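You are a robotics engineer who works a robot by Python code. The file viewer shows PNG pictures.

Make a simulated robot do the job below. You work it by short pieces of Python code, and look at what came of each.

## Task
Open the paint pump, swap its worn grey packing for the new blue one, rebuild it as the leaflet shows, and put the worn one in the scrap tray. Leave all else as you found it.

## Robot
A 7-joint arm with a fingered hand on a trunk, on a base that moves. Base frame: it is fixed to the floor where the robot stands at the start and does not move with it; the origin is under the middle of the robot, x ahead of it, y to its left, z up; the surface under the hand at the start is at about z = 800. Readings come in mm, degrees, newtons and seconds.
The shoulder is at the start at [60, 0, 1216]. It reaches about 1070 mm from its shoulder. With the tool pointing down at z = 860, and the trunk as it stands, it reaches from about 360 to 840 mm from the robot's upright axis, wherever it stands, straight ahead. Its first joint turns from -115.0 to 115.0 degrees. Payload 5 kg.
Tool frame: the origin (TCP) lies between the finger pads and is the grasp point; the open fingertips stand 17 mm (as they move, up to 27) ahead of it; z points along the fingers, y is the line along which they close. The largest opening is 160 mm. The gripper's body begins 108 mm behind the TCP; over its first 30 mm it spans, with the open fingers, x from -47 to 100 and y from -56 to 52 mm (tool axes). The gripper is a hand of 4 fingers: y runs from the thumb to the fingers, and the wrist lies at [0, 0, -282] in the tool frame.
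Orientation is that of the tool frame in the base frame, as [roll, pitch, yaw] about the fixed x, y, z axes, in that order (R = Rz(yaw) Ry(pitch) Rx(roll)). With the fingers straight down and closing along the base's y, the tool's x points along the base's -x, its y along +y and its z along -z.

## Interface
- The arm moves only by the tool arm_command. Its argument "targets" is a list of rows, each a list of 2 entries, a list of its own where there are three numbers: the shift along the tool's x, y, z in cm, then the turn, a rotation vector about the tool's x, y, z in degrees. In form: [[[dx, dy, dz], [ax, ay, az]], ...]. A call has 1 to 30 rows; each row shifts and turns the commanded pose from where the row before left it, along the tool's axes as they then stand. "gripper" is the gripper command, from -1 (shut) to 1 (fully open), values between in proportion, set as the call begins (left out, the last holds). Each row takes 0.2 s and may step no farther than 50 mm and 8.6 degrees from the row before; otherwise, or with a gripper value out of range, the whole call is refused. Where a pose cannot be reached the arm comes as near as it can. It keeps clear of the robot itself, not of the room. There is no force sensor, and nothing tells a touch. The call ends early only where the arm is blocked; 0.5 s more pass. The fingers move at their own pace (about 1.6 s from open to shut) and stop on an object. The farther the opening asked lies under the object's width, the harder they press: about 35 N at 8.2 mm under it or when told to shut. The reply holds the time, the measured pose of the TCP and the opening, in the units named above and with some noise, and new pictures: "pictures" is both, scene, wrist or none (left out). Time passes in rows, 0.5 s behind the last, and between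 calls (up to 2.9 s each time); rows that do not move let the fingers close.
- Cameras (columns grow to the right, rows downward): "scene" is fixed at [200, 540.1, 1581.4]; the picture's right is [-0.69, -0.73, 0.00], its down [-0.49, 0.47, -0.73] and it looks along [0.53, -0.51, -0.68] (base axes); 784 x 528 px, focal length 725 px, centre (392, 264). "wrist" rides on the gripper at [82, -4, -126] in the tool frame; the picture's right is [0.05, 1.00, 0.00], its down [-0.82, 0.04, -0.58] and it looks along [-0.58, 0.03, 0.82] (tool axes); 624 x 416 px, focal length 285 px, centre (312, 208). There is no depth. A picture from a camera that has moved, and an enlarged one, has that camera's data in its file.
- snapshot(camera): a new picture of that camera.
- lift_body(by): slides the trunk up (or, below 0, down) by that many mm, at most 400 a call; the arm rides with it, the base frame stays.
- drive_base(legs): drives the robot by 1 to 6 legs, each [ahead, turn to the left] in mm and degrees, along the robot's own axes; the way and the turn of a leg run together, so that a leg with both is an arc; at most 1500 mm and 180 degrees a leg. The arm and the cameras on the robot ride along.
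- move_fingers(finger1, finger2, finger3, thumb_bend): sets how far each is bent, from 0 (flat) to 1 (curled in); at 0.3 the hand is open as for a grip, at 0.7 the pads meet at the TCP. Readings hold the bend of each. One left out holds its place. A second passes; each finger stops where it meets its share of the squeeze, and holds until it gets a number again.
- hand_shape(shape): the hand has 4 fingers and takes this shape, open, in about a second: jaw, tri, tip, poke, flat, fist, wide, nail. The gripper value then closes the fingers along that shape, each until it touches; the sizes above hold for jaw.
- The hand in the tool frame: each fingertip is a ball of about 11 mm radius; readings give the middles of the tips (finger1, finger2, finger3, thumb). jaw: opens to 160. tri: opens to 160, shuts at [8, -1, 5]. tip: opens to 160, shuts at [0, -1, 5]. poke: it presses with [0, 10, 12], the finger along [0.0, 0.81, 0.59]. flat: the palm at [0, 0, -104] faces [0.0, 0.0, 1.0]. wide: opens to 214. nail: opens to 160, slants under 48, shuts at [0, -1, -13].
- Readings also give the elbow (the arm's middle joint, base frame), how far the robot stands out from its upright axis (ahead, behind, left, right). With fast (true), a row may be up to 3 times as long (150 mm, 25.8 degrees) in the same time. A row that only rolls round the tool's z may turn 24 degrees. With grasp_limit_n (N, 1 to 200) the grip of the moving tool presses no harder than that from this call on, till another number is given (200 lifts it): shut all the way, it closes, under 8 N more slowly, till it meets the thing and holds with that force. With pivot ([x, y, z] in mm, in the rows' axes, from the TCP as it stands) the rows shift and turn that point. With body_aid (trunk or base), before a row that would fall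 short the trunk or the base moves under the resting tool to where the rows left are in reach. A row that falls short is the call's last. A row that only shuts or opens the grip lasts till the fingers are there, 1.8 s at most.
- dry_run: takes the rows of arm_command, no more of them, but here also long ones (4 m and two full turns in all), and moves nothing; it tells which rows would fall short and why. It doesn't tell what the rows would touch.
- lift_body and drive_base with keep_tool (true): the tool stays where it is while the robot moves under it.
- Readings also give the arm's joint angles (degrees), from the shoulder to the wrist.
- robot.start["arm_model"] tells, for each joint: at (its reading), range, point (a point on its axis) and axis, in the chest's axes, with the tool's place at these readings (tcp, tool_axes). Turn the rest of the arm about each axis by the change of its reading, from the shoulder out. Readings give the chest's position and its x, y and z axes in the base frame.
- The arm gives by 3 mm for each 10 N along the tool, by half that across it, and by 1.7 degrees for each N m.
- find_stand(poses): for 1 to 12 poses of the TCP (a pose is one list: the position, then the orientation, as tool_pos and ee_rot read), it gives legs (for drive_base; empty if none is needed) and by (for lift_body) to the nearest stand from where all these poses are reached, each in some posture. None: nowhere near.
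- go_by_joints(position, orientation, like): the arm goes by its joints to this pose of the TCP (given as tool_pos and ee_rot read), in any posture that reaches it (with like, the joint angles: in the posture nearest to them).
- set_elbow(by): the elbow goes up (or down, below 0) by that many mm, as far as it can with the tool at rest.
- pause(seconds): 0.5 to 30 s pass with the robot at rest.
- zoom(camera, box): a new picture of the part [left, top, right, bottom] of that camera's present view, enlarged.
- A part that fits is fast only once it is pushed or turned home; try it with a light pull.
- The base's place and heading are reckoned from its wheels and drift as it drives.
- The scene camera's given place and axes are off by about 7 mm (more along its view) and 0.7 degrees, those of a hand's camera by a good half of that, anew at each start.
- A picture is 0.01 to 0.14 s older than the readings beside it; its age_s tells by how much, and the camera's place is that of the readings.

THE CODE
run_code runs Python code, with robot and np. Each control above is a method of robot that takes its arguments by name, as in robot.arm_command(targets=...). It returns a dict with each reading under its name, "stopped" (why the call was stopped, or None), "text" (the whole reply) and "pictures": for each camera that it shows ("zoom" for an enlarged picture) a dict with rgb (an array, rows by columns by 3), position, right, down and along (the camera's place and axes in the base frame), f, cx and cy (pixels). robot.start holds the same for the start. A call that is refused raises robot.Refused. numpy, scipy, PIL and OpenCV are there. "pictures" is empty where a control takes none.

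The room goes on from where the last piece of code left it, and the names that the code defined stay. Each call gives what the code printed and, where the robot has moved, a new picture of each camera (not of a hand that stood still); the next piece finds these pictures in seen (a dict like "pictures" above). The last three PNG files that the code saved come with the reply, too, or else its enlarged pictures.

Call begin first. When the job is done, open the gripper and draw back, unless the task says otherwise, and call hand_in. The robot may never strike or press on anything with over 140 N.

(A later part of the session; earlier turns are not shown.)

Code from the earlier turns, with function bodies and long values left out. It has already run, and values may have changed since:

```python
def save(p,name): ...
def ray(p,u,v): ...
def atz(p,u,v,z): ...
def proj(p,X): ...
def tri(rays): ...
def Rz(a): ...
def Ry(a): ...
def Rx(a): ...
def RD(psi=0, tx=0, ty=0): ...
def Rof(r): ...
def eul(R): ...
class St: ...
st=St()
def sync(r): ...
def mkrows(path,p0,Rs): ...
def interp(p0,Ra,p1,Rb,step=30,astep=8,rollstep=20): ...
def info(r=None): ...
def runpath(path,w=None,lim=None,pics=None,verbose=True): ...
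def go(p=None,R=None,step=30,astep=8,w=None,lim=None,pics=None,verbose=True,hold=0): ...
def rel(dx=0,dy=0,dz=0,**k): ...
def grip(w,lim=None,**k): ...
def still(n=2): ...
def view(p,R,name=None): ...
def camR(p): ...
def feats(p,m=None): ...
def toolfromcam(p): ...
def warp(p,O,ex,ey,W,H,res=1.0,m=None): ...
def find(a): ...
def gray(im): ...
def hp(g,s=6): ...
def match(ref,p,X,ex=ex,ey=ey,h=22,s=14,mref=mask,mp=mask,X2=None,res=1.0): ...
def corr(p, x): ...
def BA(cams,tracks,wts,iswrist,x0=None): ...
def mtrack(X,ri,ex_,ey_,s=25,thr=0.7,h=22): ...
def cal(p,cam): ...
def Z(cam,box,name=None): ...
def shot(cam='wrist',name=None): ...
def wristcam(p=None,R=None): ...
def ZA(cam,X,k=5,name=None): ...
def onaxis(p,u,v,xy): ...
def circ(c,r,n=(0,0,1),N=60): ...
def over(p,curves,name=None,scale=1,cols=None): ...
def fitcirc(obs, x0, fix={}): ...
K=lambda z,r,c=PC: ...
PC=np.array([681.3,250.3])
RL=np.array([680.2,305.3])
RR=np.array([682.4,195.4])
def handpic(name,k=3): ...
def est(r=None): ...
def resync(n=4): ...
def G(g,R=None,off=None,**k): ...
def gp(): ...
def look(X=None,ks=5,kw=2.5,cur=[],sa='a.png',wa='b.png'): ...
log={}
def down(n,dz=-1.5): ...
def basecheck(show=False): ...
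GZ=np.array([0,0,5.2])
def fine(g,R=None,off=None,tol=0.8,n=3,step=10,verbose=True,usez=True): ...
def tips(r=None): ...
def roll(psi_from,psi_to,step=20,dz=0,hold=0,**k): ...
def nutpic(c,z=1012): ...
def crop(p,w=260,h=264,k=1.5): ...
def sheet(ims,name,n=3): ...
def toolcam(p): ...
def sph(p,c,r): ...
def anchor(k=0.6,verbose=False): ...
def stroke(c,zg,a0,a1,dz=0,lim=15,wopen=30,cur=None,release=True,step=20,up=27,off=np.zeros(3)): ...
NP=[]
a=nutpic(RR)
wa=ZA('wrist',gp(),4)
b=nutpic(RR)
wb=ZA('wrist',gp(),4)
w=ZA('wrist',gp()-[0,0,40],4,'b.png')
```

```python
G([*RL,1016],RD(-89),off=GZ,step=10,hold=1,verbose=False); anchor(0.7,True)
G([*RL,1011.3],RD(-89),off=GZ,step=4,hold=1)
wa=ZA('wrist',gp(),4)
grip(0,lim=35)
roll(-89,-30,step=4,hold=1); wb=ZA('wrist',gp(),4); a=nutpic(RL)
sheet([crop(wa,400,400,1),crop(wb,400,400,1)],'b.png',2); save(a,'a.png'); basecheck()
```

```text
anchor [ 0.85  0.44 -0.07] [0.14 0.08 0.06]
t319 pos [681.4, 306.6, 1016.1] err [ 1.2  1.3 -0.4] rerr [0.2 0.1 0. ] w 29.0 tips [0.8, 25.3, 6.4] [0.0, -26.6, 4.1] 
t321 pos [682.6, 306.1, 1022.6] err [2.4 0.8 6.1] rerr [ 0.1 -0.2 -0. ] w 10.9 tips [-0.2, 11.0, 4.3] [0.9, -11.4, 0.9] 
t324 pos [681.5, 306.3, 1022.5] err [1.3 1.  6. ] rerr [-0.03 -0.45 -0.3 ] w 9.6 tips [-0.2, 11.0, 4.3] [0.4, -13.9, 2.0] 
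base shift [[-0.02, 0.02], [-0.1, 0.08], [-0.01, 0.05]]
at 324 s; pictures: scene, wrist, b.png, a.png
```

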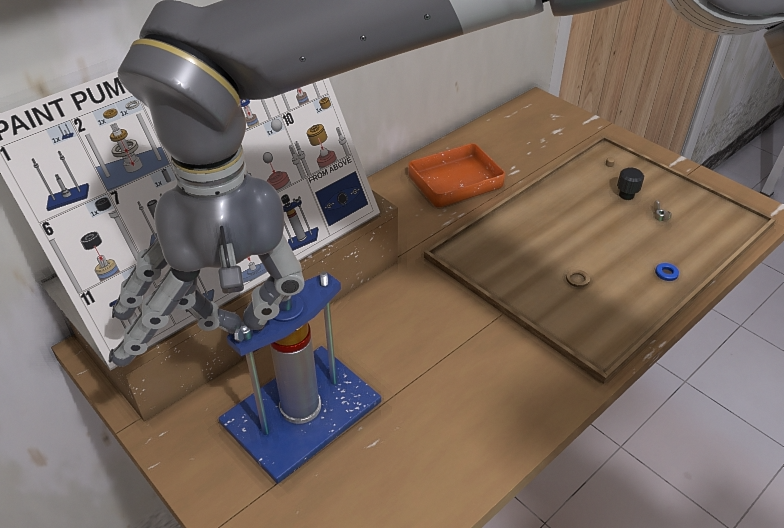

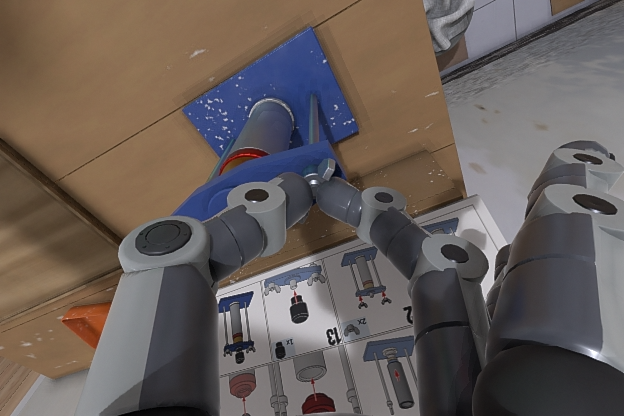

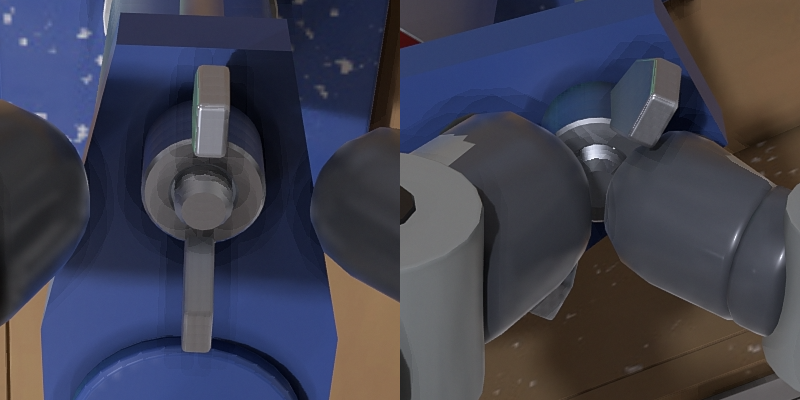

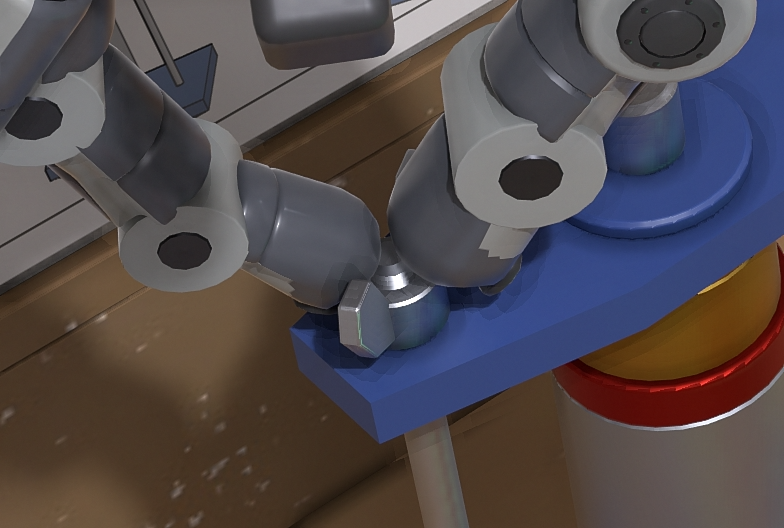

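```python
grip(30,verbose=False); rel(dz=27,step=14,verbose=False); anchor(0.7,True)
NP=[];WP=[]
WP.append(stroke(RL,1011.3,-50,75,dz=0.4,cur=-30,lim=12)); h=0.45; NP.append(nutpic(RL))
for i in range(4):
    zg=max(1011.3,1010.3+h-3.5)
    WP.append(stroke(RL,zg,-122,75,dz=0.4,cur=75,lim=12)); h+=0.625; NP.append(nutpic(RL))
sheet([crop(p,k=1) for p in NP],'a.png',5); sheet([crop(p,260,300,1) for p in WP],'b.png',5)
basecheck(); print(h)
```

```text
anchor [0.72 1.43 2.3 ] [-0.06 -0.16 -0.2 ]
stroke zg 1011.3 anch [ 1.12  0.17 -1.05] w 10.2 8.2 err [1.8 1.2 0.9] [0.4 0.9 6.6]
stroke zg 1011.3 anch [-0.2   0.3   1.16] w 12.0 10.8 err [ 1.   0.4 -1.2] [0.  1.6 0.1]
stroke zg 1011.3 anch [-0.45  0.43 -1.95] w 11.9 11.0 err [ 1.   0.3 -0.1] [-0.7  1.6  1.9]
stroke zg 1011.3 anch [ 0.06 -0.93 -2.01] w 15.1 14.3 err [ 1.  -0.7  0.1] [0.3 1.9 0.8]
stroke zg 1011.3 anch [-2.14 -0.84 -0.32] w 10.3 10.4 err [ 0.8 -0.4  0.4] [0.4 1.7 0.5]
base shift [[-0.02, 0.01], [-0.13, 0.1], [-0.02, 0.05]]
2.95
at 375 s; pictures: scene, wrist, a.png, b.png
```

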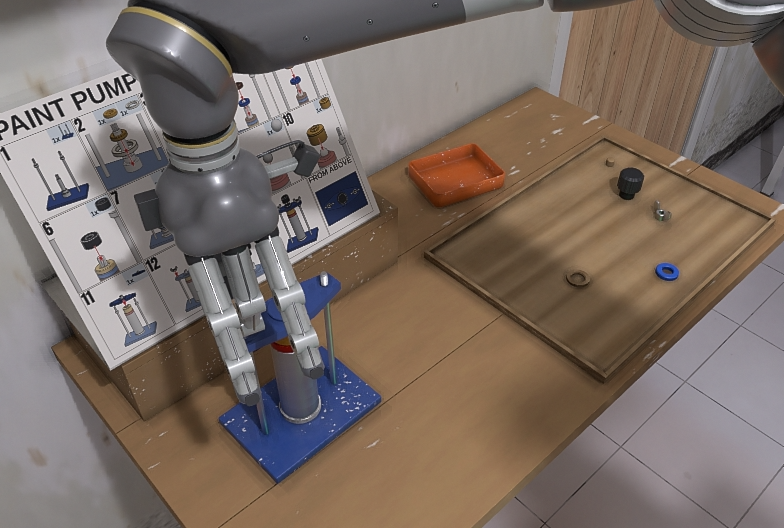

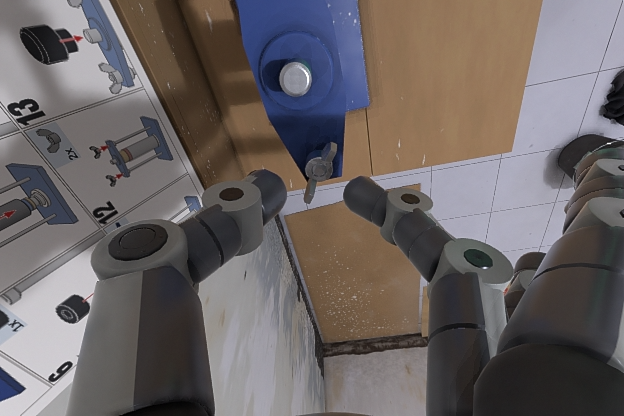

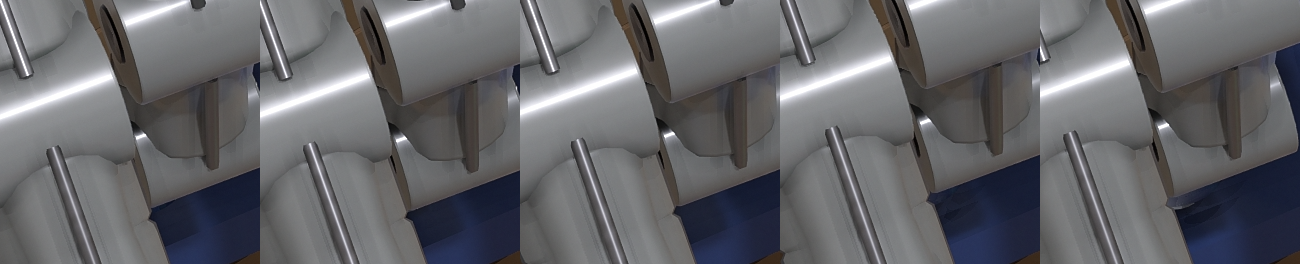

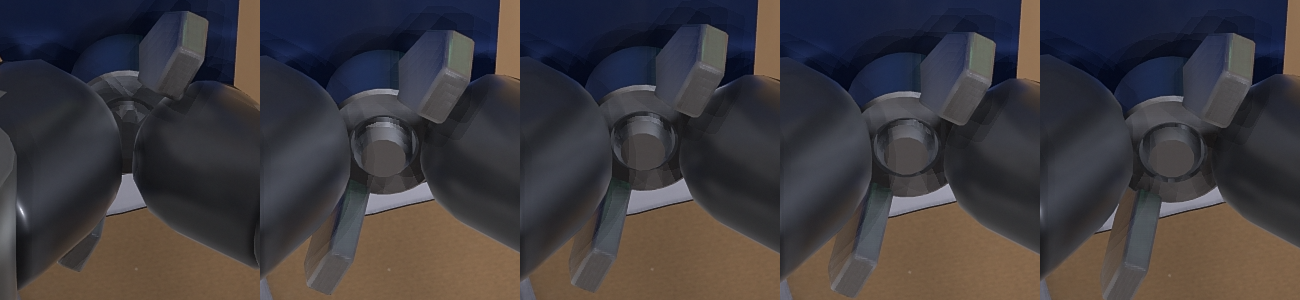

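```python
WP=[]
for i in range(6):
    zg=max(1011.3,min(1012,1010.3+h-4))
    WP.append(stroke(RL,zg,-122,75,dz=0.6,cur=75,lim=12)); h+=0.625
roll(75,-30,step=24,verbose=False)
a=nutpic(RL); save(a,'a.png'); w=ZA('wrist',[*RL,1015],4,'c.png')
sheet([crop(p,260,300,1) for p in WP],'b.png',3)
basecheck(); print(h)
```

```text
stroke zg 1011.3 anch [ 0.21  0.59 -0.47] w 14.4 12.9 err [2.2 1.4 1. ] [-0.3  2.4  1.2]
stroke zg 1011.3 anch [ 2.4   1.33 -0.29] w 11.3 9.9 err [ 0.4  0.  -0.4] [1.2 0.6 0.4]
stroke zg 1011.3 anch [-0.37  0.18  0.63] w 11.6 11.1 err [ 0.2 -1.3  0.1] [0.2 1.7 1.4]
stroke zg 1011.3 anch [-1.03  0.17  1.55] w 13.4 12.9 err [ 1.4 -0.5  1.2] [-0.2  1.2 -0.2]
stroke zg 1011.8 anch [ 0.4  -0.87  0.06] w 12.4 11.9 err [0.5  0.3  1.35] [0.2  1.8  2.35]
stroke zg 1012.0 anch [-0.39  0.11  0.17] w 11.2 10.6 err [0.7 0.5 2.3] [0.9 0.3 1.3]
base shift [[-0.03, 0.0], [-0.14, 0.1], [-0.04, 0.04]]
6.7
at 437 s; pictures: scene, wrist, a.png, c.png, b.png
```

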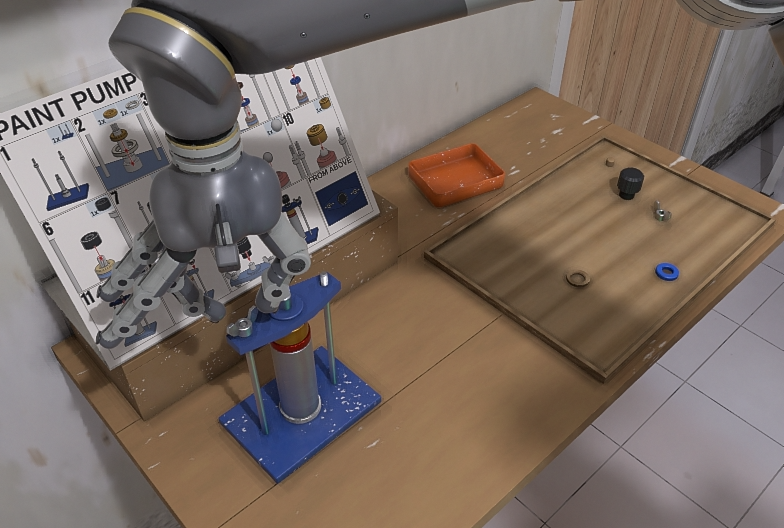

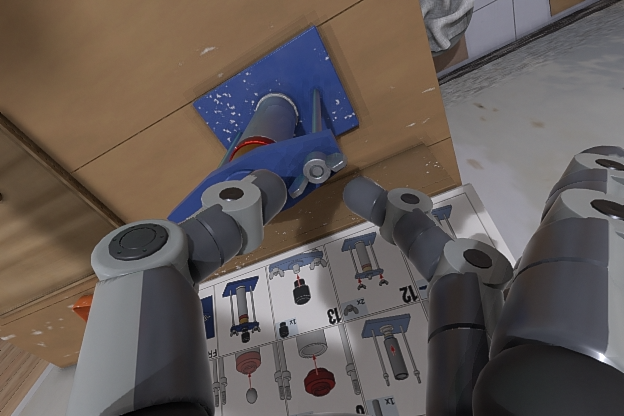

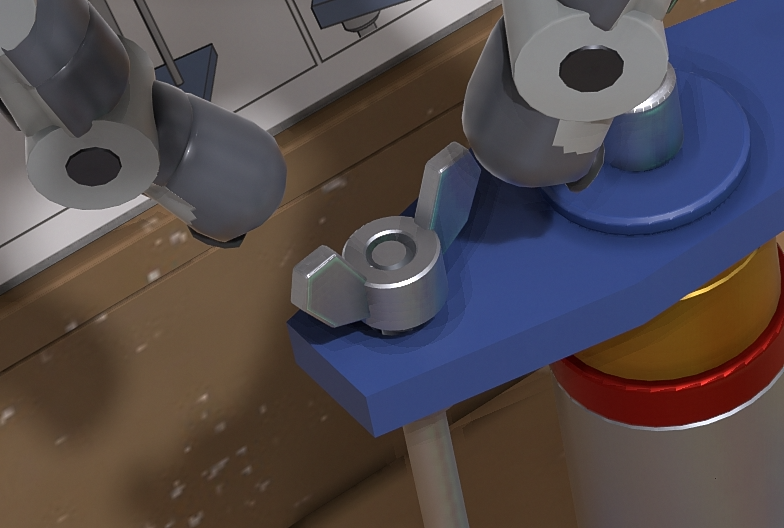

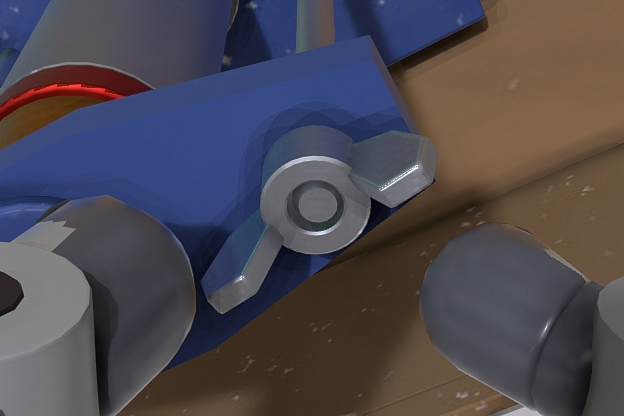

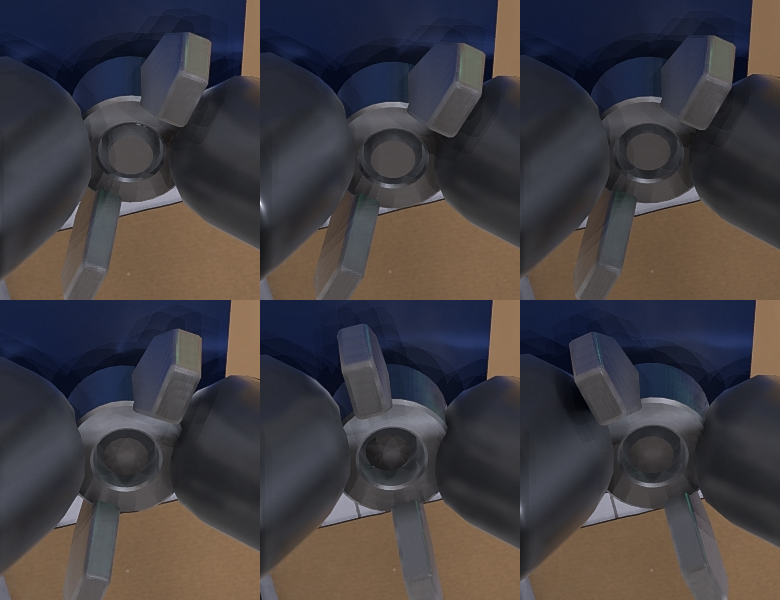

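```python
A=atz(a,319,255,1027);B=atz(a,445,152,1027); ang=np.degrees(np.arctan2(*(A-B)[1::-1])); print(ang,(A+B)/2)
psi=ang-180
roll(-30,psi,verbose=False)
G([*RL,1017],RD(psi),off=GZ,step=12,hold=1,verbose=False); anchor(0.7,True)
G([*RL,1011.8],RD(psi),off=GZ,step=4,hold=1)
grip(0,lim=10); wa=ZA('wrist',gp(),4)
rel(dz=5,step=1.5,hold=1); wb=ZA('wrist',gp(),4)
rel(dz=12,step=3,hold=1); wc=ZA('wrist',gp(),4)
sheet([crop(p,400,400,1) for p in (wa,wb,wc)],'b.png',3); save(nutpic(RL),'a.png')
```

```text
99.82013865727271 [ 680.79  304.15 1027.  ]
anchor [-0.33  0.51  1.09] [-0.22 -0.16  0.01]
t439 pos [679.6, 304.8, 1018.0] err [-0.6 -0.5  1. ] rerr [-0.16 -0.23 -0.02] w 28.7 tips [0.3, 26.2, 7.2] [0.8, -28.3, 4.2] 
t441 pos [680.5, 304.5, 1018.1] err [ 0.3 -0.8  1.1] rerr [-0.26 -0.25 -0.02] w 12.5 tips [0.3, 16.1, 6.7] [0.3, -18.1, 2.8] 
t442 pos [680.9, 304.8, 1023.4] err [ 0.7 -0.5  1.4] rerr [-0.16 -0.23 -0.02] w 12.5 tips [0.3, 16.1, 6.7] [0.3, -18.1, 2.8] 
t443 pos [680.2, 304.8, 1035.7] err [ 0.  -0.5  1.7] rerr [-0.08 -0.12  0.08] w 11.6 tips [-0.5, 15.3, 7.7] [0.0, -19.2, 4.3]
at 443 s; pictures: scene, wrist, b.png, a.png
```

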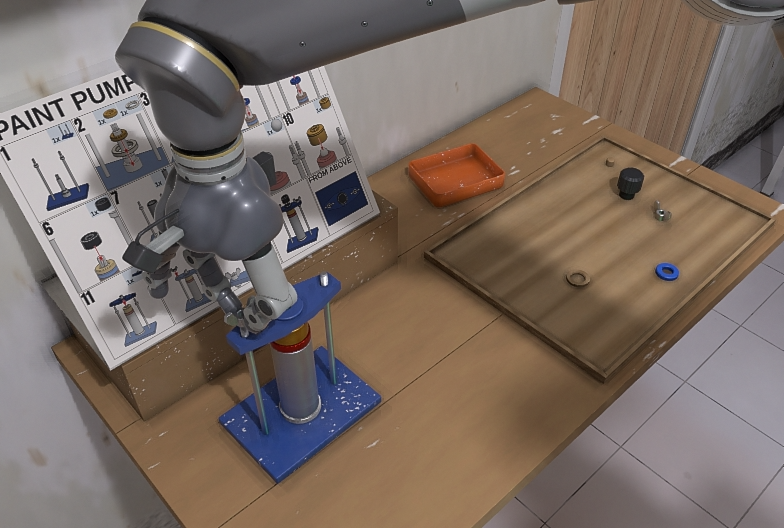

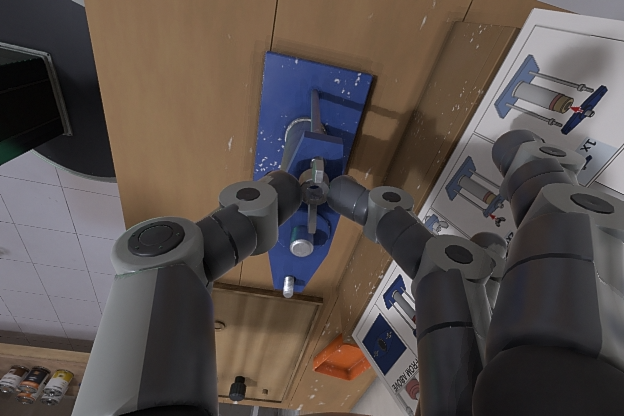

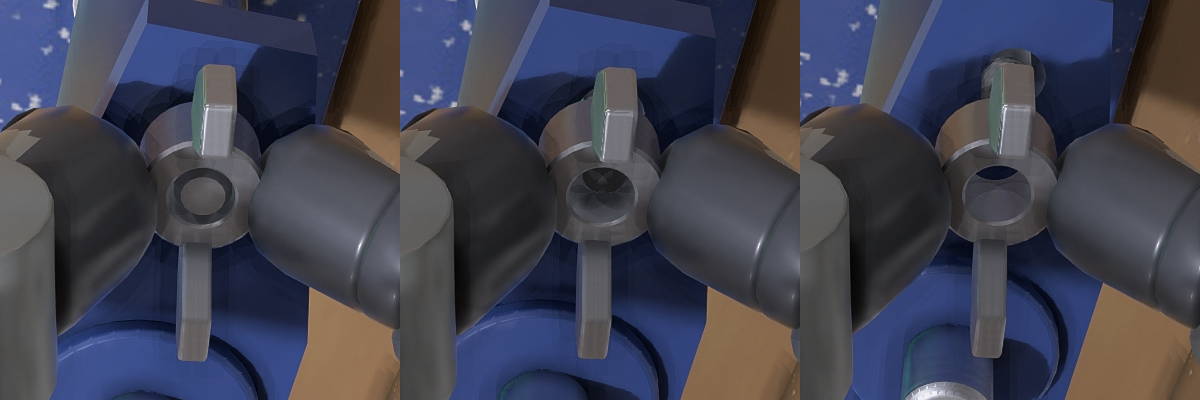

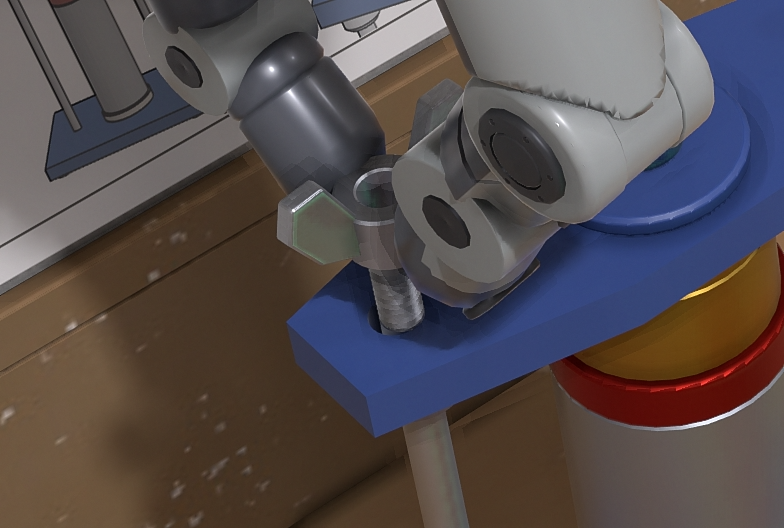

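```python
def touchdown(xy,zc,R,hi=12,thr=1.6,step=1.3,maxover=5):
    # lower to expected contact height zc (pinch centre); stop once the hand lags
    G([*xy,zc+hi],R,step=20,hold=1,verbose=False); anchor(0.7)
    G([*xy,zc+4],R,step=4,hold=1,verbose=False); anchor(0.6)
    out=[]
    while gp()[2]>zc-maxover:
        rel(dz=-step,hold=1,verbose=False); q,Q=est(); e=q-st.p; out.append((round(gp()[2],1),round(e[2],1)))
        if e[2]>thr and gp()[2]<zc+1.5: break
    print('touchdown',out); return gp()+e
rel(dz=45,step=20,verbose=False)
G([600,50,1080],RD(-30),step=35,verbose=False)
G([575,-330,900],RD(0),step=35,verbose=False)
g=touchdown([575,-330],820.8,RD(0),maxover=2.5); print(g)
rel(dz=0.7,verbose=False)
grip(26,hold=2); w=ZA('wrist',gp(),4,'a.png'); log['nutL']=dict(mat=g,w=w)
rel(dz=40,step=10,verbose=False)
rel(dz=100,step=35,verbose=False,w=70)
G([600,50,1080],RD(-40),step=40,verbose=False)
log['yoke_s']=Z('scene',[215,250,355,360],'b.png')
G([*PC,1080],RD(-89),step=35,hold=1); anchor(0.6,True)
log['yoke_w']=ZA('wrist',[*PC,1000],2,'c.png')
```

```text
touchdown [(np.float64(823.2), np.float64(-0.1)), (np.float64(821.9), np.float64(1.2)), (np.float64(820.6), np.float64(0.6)), (np.float64(819.3), np.float64(1.4)), (np.float64(818.0), np.float64(2.7))]
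[ 576.36 -329.28  820.7 ]
t458 pos [573.9, -328.8, 826.0] err [-1.12  0.4   2.12] rerr [-0.37 -0.08  0.02] w 24.2 tips [0.3, 20.1, 5.3] [-0.4, -21.5, 1.7] 
t465 pos [679.9, 250.6, 1085.9] err [-2.4   0.28  0.7 ] rerr [ 0.1 -0.1 -0.1] w 69.6 tips [-0.1, 44.7, 6.0] [0.5, -47.1, 4.0] 
anchor [-2.62 -0.19  0.58] [ 0.14 -0.12 -0.08]
at 465 s; pictures: scene, wrist, a.png, b.png, c.png
```

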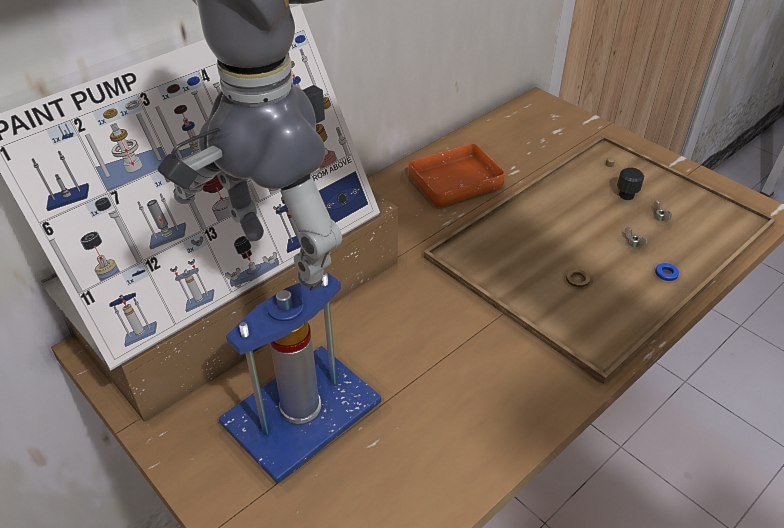

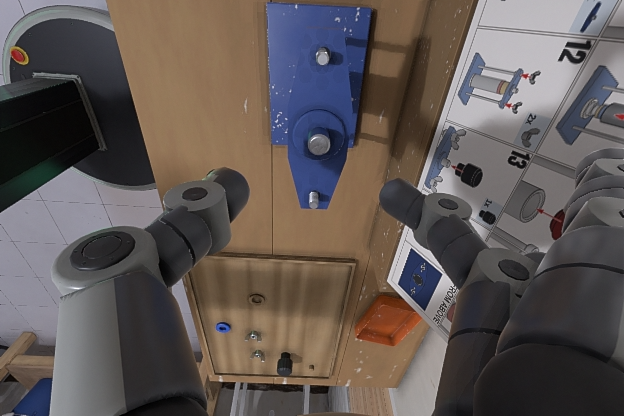

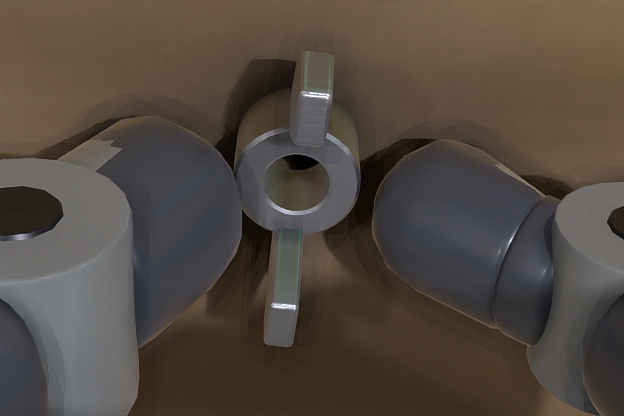

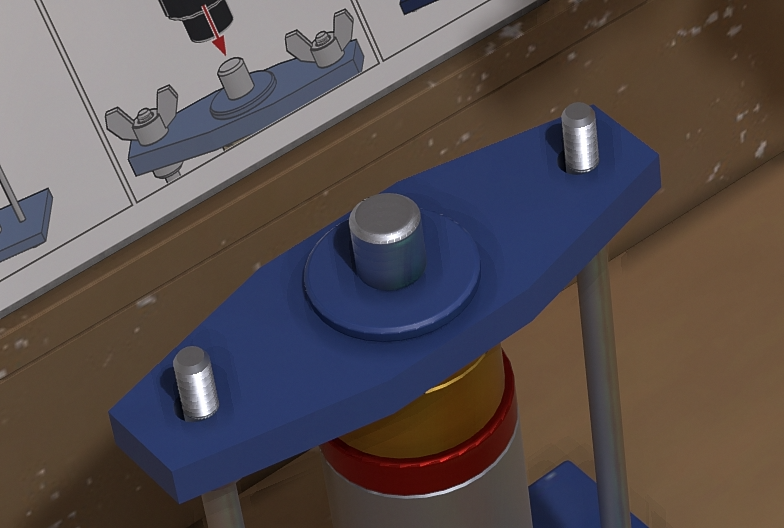

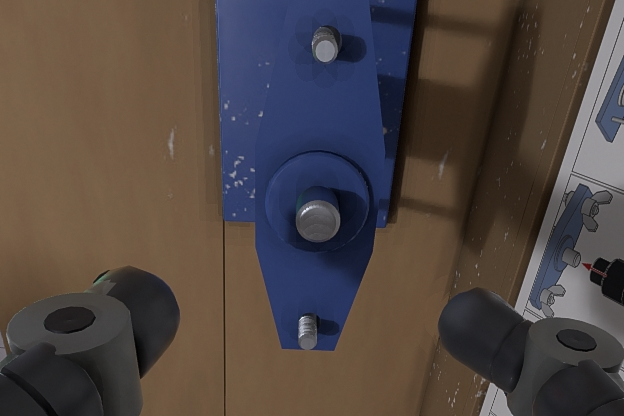

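```python
s=log['yoke_s']
cs=[atz(s,u,v,998) for u,v in [(109,412),(173,470),(660,157),(595,104),(259,268),(394,181),(524,291),(390,387)]]
print(np.array(cs)); yc=np.mean(cs[:4],0); print(yc)
G([*yc[:2],1002],RD(-89),step=20,hold=1,verbose=False); anchor(0.7,True)
G([*yc[:2],993],RD(-89),step=5,hold=1); anchor(0.5,True)
grip(0,lim=20); log['yoke_g']=gp()+est()[0]-st.p; print(log['yoke_g'])
log['yoke_w0']=ZA('wrist',gp(),1.5,'a.png')
rel(dz=6,step=2,hold=1); s=Z('scene',[215,250,355,360],'b.png'); log['yoke_s1']=s
basecheck()
```

```text
[[693.59 320.5  998.  ]
 [670.11 319.77 998.  ]
 [671.29 180.87 998.  ]
 [695.82 180.51 998.  ]
 [706.72 270.99 998.  ]
 [708.04 231.46 998.  ]
 [659.45 231.38 998.  ]
 [657.06 271.14 998.  ]]
[682.7  250.41 998.  ]
anchor [ 0.06 -0.53  0.71] [ 0.27 -0.07  0.  ]
t467 pos [685.9, 250.7, 998.1] err [ 2.2   0.27 -0.1 ] rerr [ 0.1 -0.1 -0. ] w 69.6 tips [-0.1, 44.7, 6.0] [0.5, -47.1, 4.0] 
anchor [ 1.04 -0.16 -0.32] [ 0.18 -0.12 -0.02]
t469 pos [685.5, 251.0, 998.1] err [1.28 0.65 0.06] rerr [ 0.16 -0.07  0.  ] w 42.5 tips [0.1, 30.0, 5.7] [1.1, -35.3, 3.5] 
[683.47 250.48 992.41]
t470 pos [685.0, 251.2, 1004.8] err [0.78 0.85 0.76] rerr [ 0.16 -0.17  0.  ] w 42.1 tips [0.1, 30.0, 5.7] [1.1, -35.3, 3.5] 
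base shift [[-0.03, 0.0], [-0.14, 0.09], [-0.04, 0.04]]
at 470 s; pictures: scene, wrist, a.png, b.png
```

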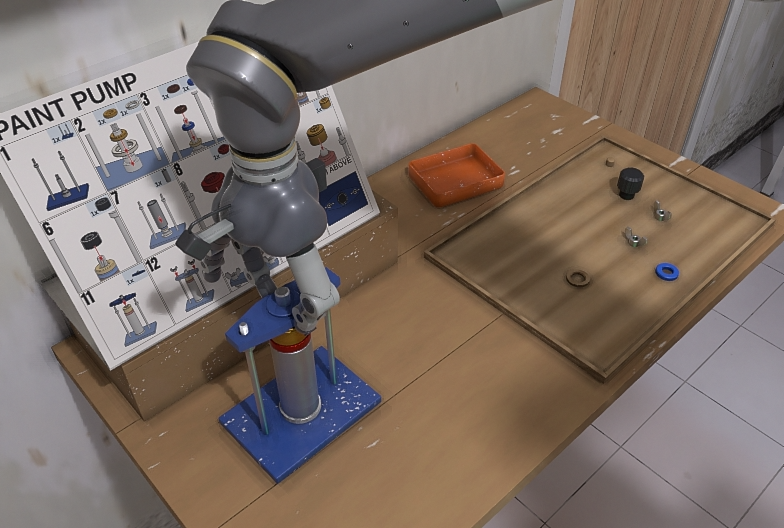

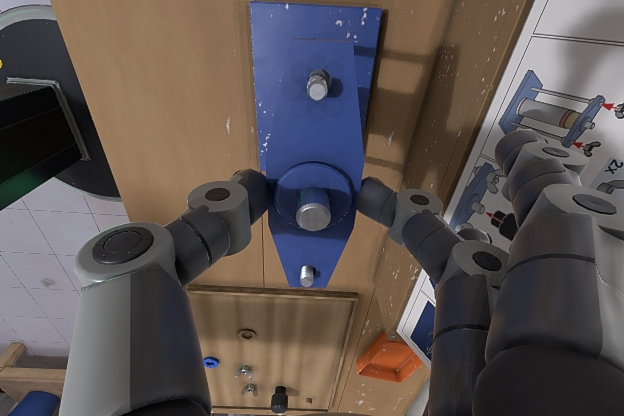

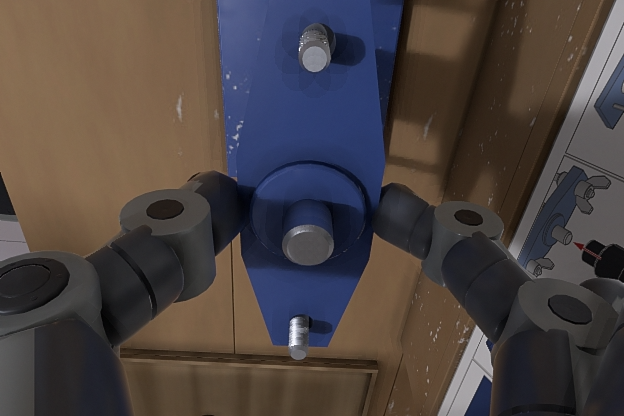

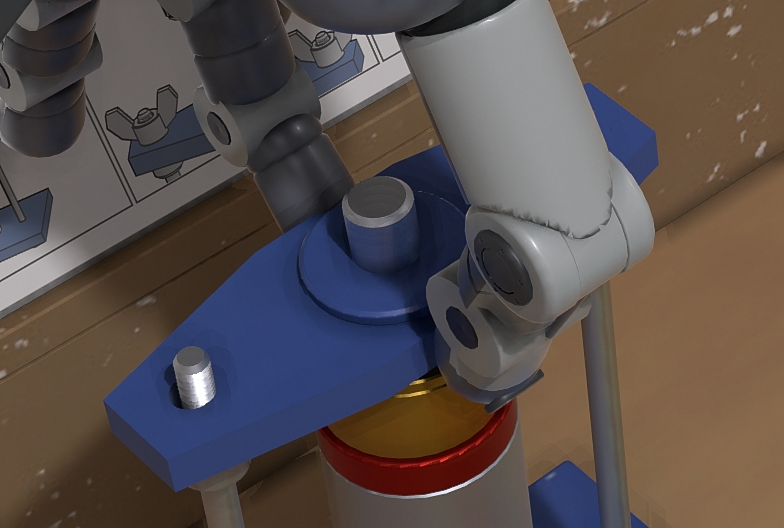

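```python
rel(dz=26,step=3,hold=1); log['yoke_s2']=Z('scene',[215,240,355,350],'a.png'); log['yoke_w2']=ZA('wrist',gp(),1.2,'b.png')
rel(dz=45,step=15,hold=1)
G([600,120,1085],RD(-45),step=30,hold=1)
log['cap_s']=Z('scene',[215,260,355,370],'c.png')
```

```text
t472 pos [684.4, 251.4, 1031.0] err [0.18 1.05 0.96] rerr [-0.04 -0.07  0.  ] w 42.1 tips [0.1, 30.0, 5.7] [1.1, -35.3, 3.5] 
t473 pos [686.0, 248.3, 1074.6] err [ 1.78 -2.05 -0.44] rerr [-0.04 -0.07  0.  ] w 42.1 tips [0.1, 30.0, 5.7] [1.1, -35.3, 3.5] 
t475 pos [599.1, 121.8, 1091.9] err [-1.61  1.09  1.7 ] rerr [ 0.07  0.21 -0.1 ] w 42.1 tips [0.1, 30.0, 5.7] [1.1, -35.3, 3.5]
at 475 s; pictures: scene, wrist, a.png, b.png, c.png
```

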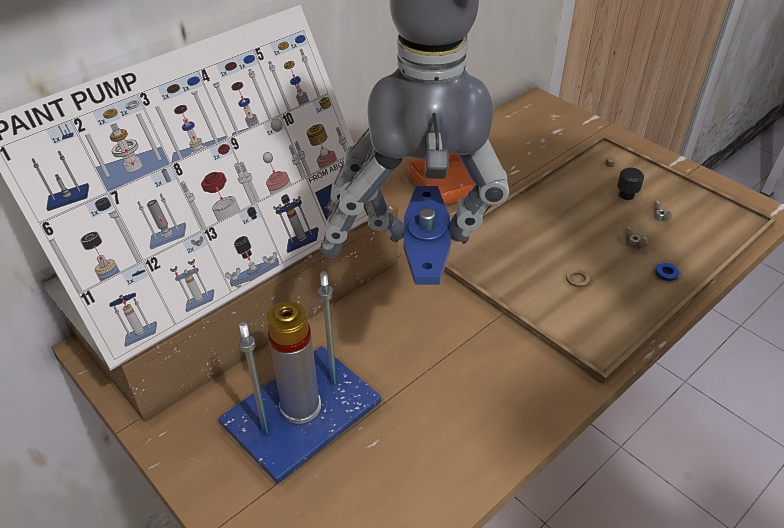

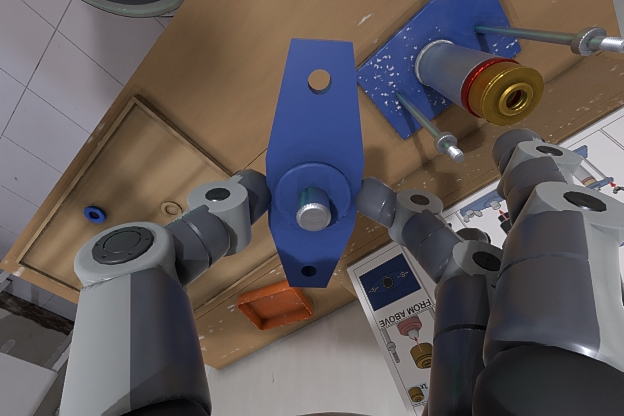

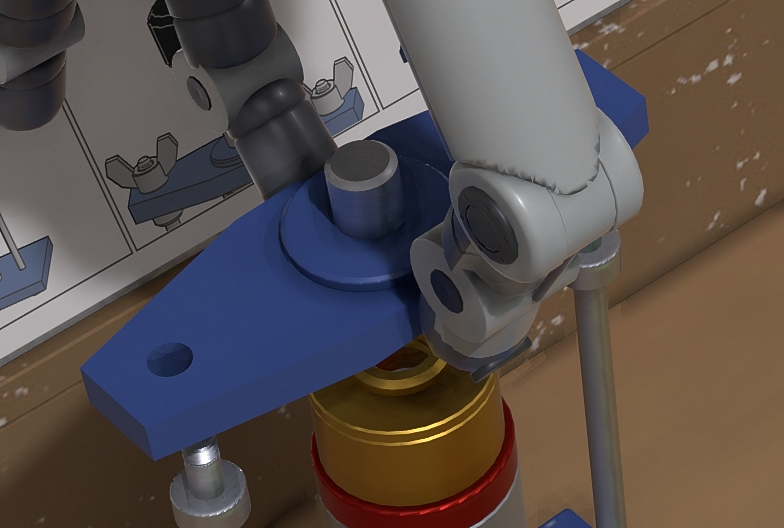

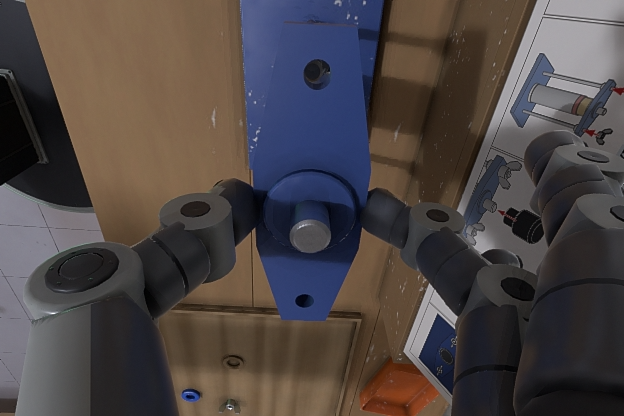

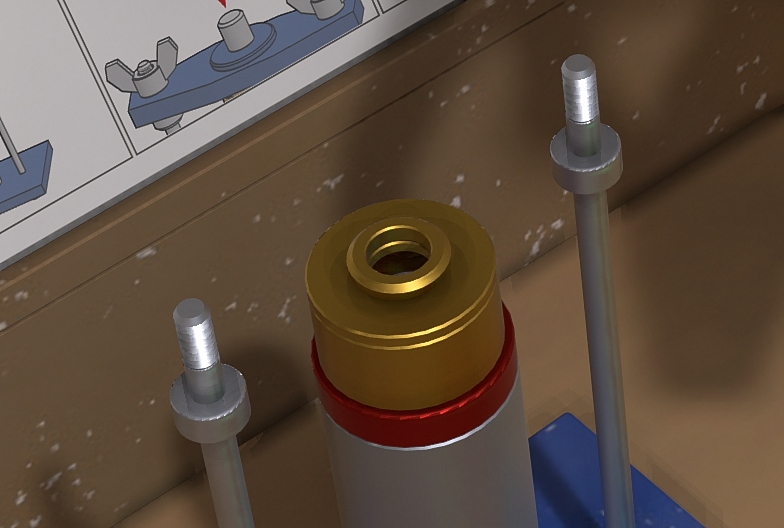

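```python
G([690,-300,900],RD(0),step=30,verbose=False)
g=touchdown([690,-300],820.8,RD(0),maxover=1.5); print(g)
rel(dz=0.5,verbose=False)
wa=ZA('wrist',gp(),1.3)
grip(0,lim=1,hold=6); wb=ZA('wrist',gp(),1.3)
grip(62,hold=2); wc=ZA('wrist',gp(),1.3); log['yoke']=dict(mat=g,w=wc)
sheet([crop(p,400,416,1) for p in (wa,wb,wc)],'b.png',3)
rel(dz=50,step=10,verbose=False)
rel(dz=100,step=35,verbose=False,w=66)
s=log['cap_s']
print('spigot top',onaxis(s,398,253,PC),'cap top',onaxis(s,401,265,PC))
cur=[K(990,11),K(986,21),K(964,21),K(963,24),K(953,24),K(986,9,RL),K(986,9,RR)]
over(s,cur,'a.png',1.5);
```

```text
touchdown [(np.float64(823.8), np.float64(-0.6)), (np.float64(822.5), np.float64(0.2)), (np.float64(821.2), np.float64(-0.2)), (np.float64(819.9), np.float64(0.8)), (np.float64(818.6), np.float64(2.0))]
[ 691.18 -299.93  820.64]
t486 pos [691.1, -299.0, 826.4] err [0.1  0.24 2.06] rerr [-0.21 -0.19 -0.08] w 44.7 tips [0.2, 31.2, 6.5] [0.0, -35.6, 3.5] 
t488 pos [692.1, -297.9, 826.3] err [1.1  1.34 1.96] rerr [ 0.09 -0.19 -0.08] w 64.7 tips [0.1, 44.2, 6.3] [0.3, -44.3, 3.7] 
spigot top [681.74 251.02 991.74] cap top [681.6  250.79 987.64]
at 490 s; pictures: scene, wrist, b.png, a.png
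```

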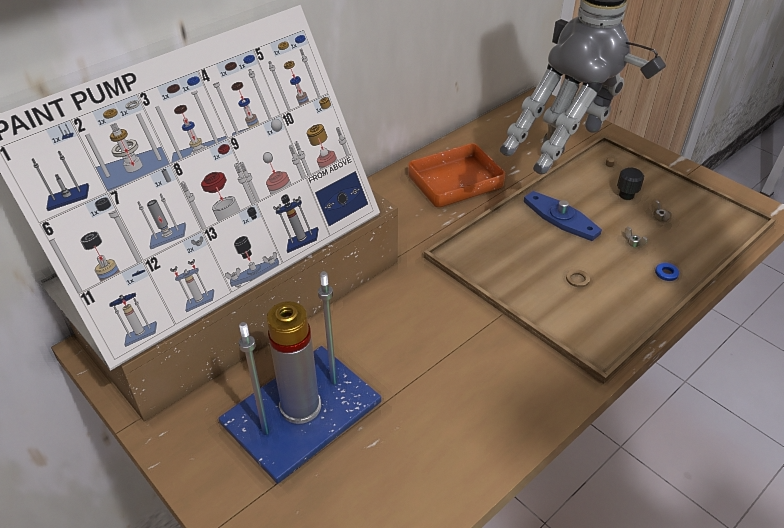

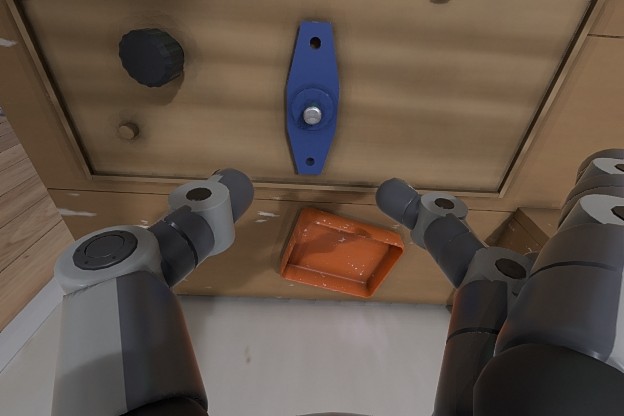

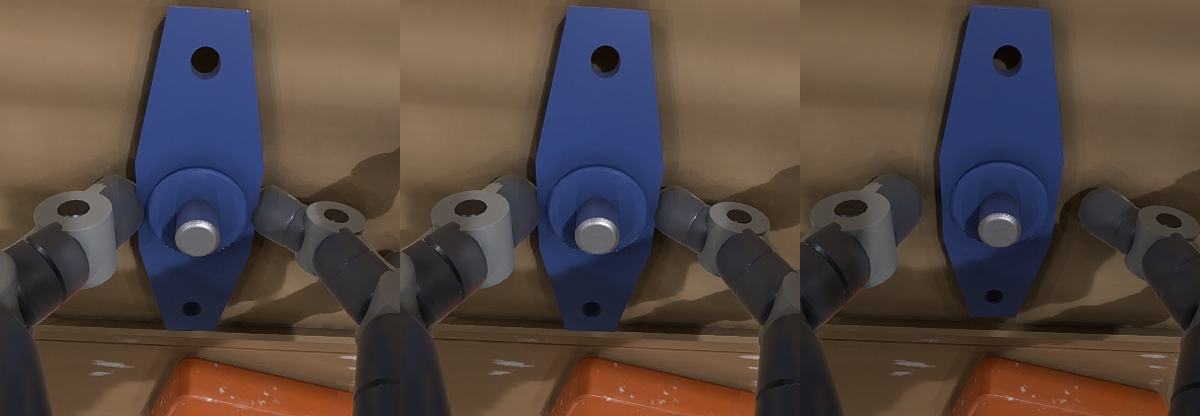

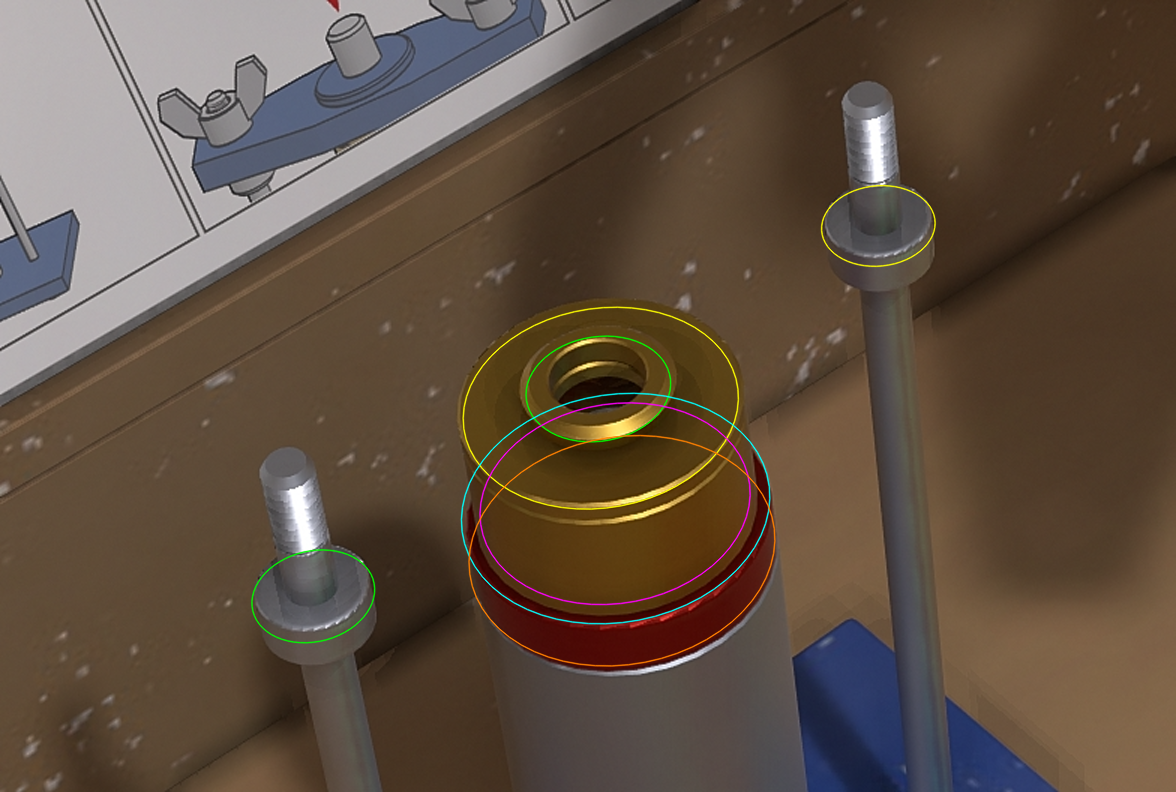

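```python
PC=np.array([681.5,250.5])
def approach(xy,zg,R,hi=12,off=None,step=20):
    G([*xy,zg+hi],R,off=off,step=step,hold=1,verbose=False); anchor(0.7)
    G([*xy,zg+3],R,off=off,step=6,hold=1,verbose=False); anchor(0.5)
    G([*xy,zg],R,off=off,step=3,hold=1,verbose=False); e=anchor(0.4); print('approach resid',e)
G([600,50,1060],RD(-40),step=40,verbose=False)
G([*PC,1050],RD(-60),step=35,hold=1,verbose=False); anchor(0.6,True)
approach(PC,976,RD(-60))
grip(0,lim=12); log['cap']=dict(g=gp()+est()[0]-st.p,psi=-60); print(log['cap'])
log['cap']['w0']=ZA('wrist',gp(),2.5); log['cap']['s0']=ZA('scene',[*PC,975],6)
rel(dz=8,step=2,hold=1); log['cap']['s1']=ZA('scene',[*PC,975],6,'a.png');log['cap']['w1']=ZA('wrist',gp(),2.5,'c.png')
rel(dz=22,step=3,hold=1); log['cap']['s2']=ZA('scene',[*PC,975],6,'b.png')
```

```text
anchor [0.5  0.17 0.39] [0.34 0.   0.13]
approach resid [-0.13 -0.66  0.26]
t500 pos [681.9, 250.6, 981.6] err [-0.41 -0.14  0.3 ] rerr [-0.3   0.02  0.07] w 39.7 tips [-0.3, 29.6, 6.2] [-0.5, -31.9, 4.7] 
{'g': array([681.38, 250.04, 976.06]), 'psi': -60}
t501 pos [681.5, 250.6, 990.7] err [-0.81 -0.14  1.4 ] rerr [-0.3   0.02  0.07] w 39.0 tips [-0.3, 29.6, 6.2] [-0.5, -31.9, 4.7] 
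t503 pos [683.4, 250.0, 1011.6] err [ 1.09 -0.74  0.3 ] rerr [-0.3   0.02  0.07] w 39.0 tips [-0.3, 29.6, 6.2] [-0.5, -31.9, 4.7]
at 503 s; pictures: scene, wrist, a.png, c.png, b.png
```

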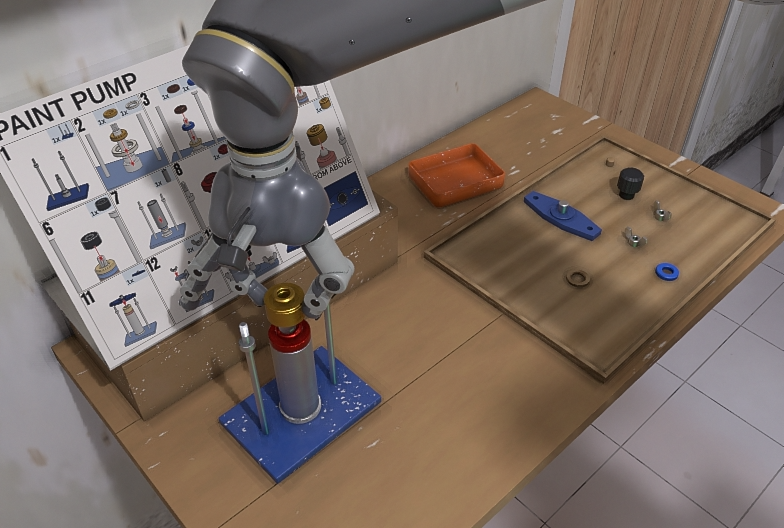

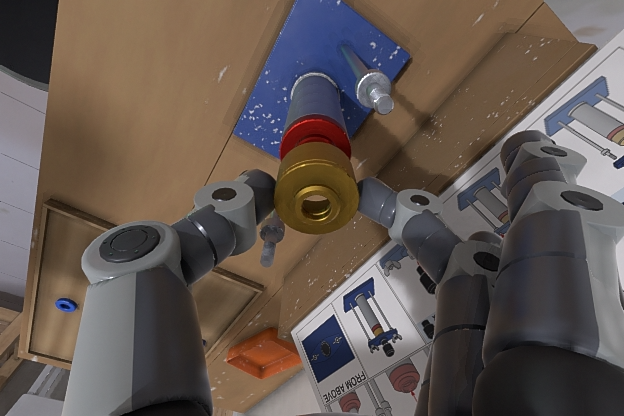

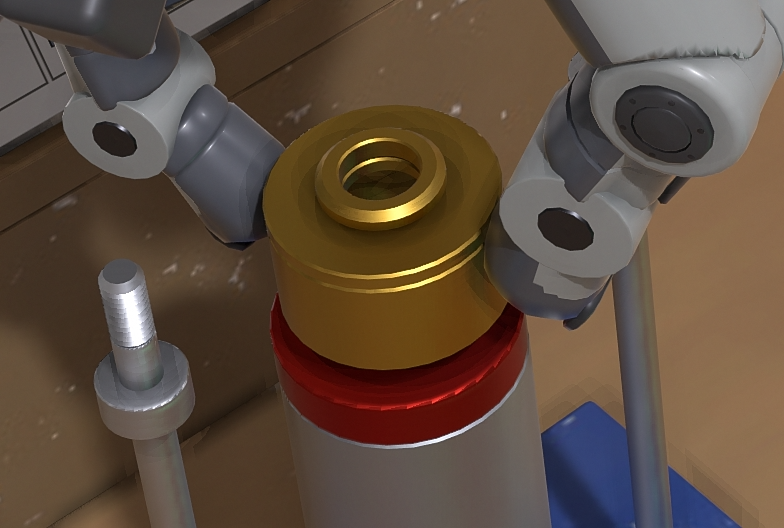

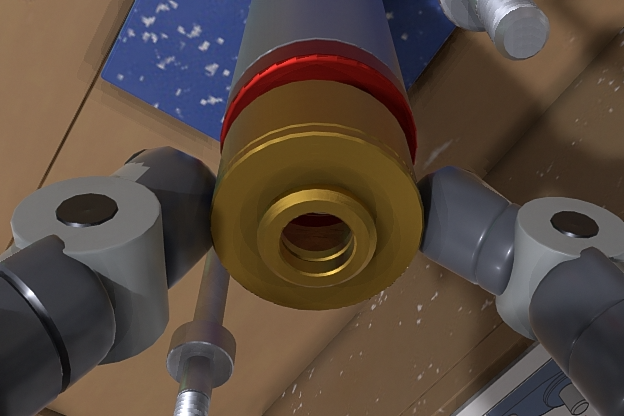

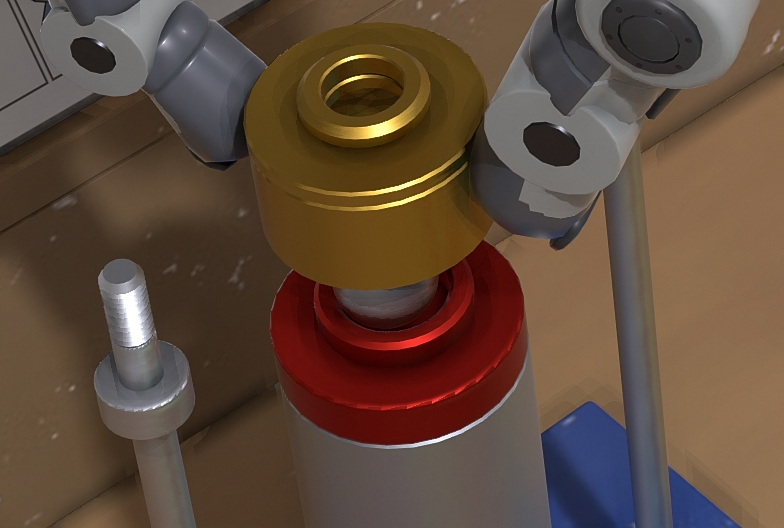

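```python
rel(dz=50,step=15,verbose=False)
G([620,80,1055],RD(-30),step=30,verbose=False)
G([720,-210,920],RD(0),step=30,verbose=False)
g=touchdown([720,-210],822,RD(0),maxover=2); print(g)
rel(dz=0.7,verbose=False)
grip(60,hold=2); log['cap']['mat']=g; log['cap']['wm']=ZA('wrist',gp(),2.5,'c.png')
rel(dz=50,step=10,verbose=False)
rel(dz=100,step=35,verbose=False,w=44)
s=ZA('scene',[*PC,970],6); log['ball_s']=s
G([600,50,1060],RD(-40),step=40,verbose=False)
G([*PC,1040],RD(-60),step=35,hold=1,verbose=False); anchor(0.6,True)
w=ZA('wrist',[*PC,970],4)
for p,n in ((s,'a.png'),(w,'b.png')): over(p,[sph(p,[*PC,970],10),K(968,14.5),K(962,24)],n,1.3)
```

```text
touchdown [(np.float64(824.7), np.float64(-0.2)), (np.float64(823.4), np.float64(0.9)), (np.float64(822.1), np.float64(1.7))]
[ 720.86 -211.04  823.75]
t515 pos [719.8, -207.9, 827.7] err [-0.11  0.75 -0.28] rerr [-0.23 -0.07 -0.06] w 59.1 tips [0.3, 39.9, 5.6] [-0.4, -42.1, 3.5] 
anchor [1.12 0.79 0.99] [0.2  0.24 0.06]
at 522 s; pictures: scene, wrist, c.png, a.png, b.png
```

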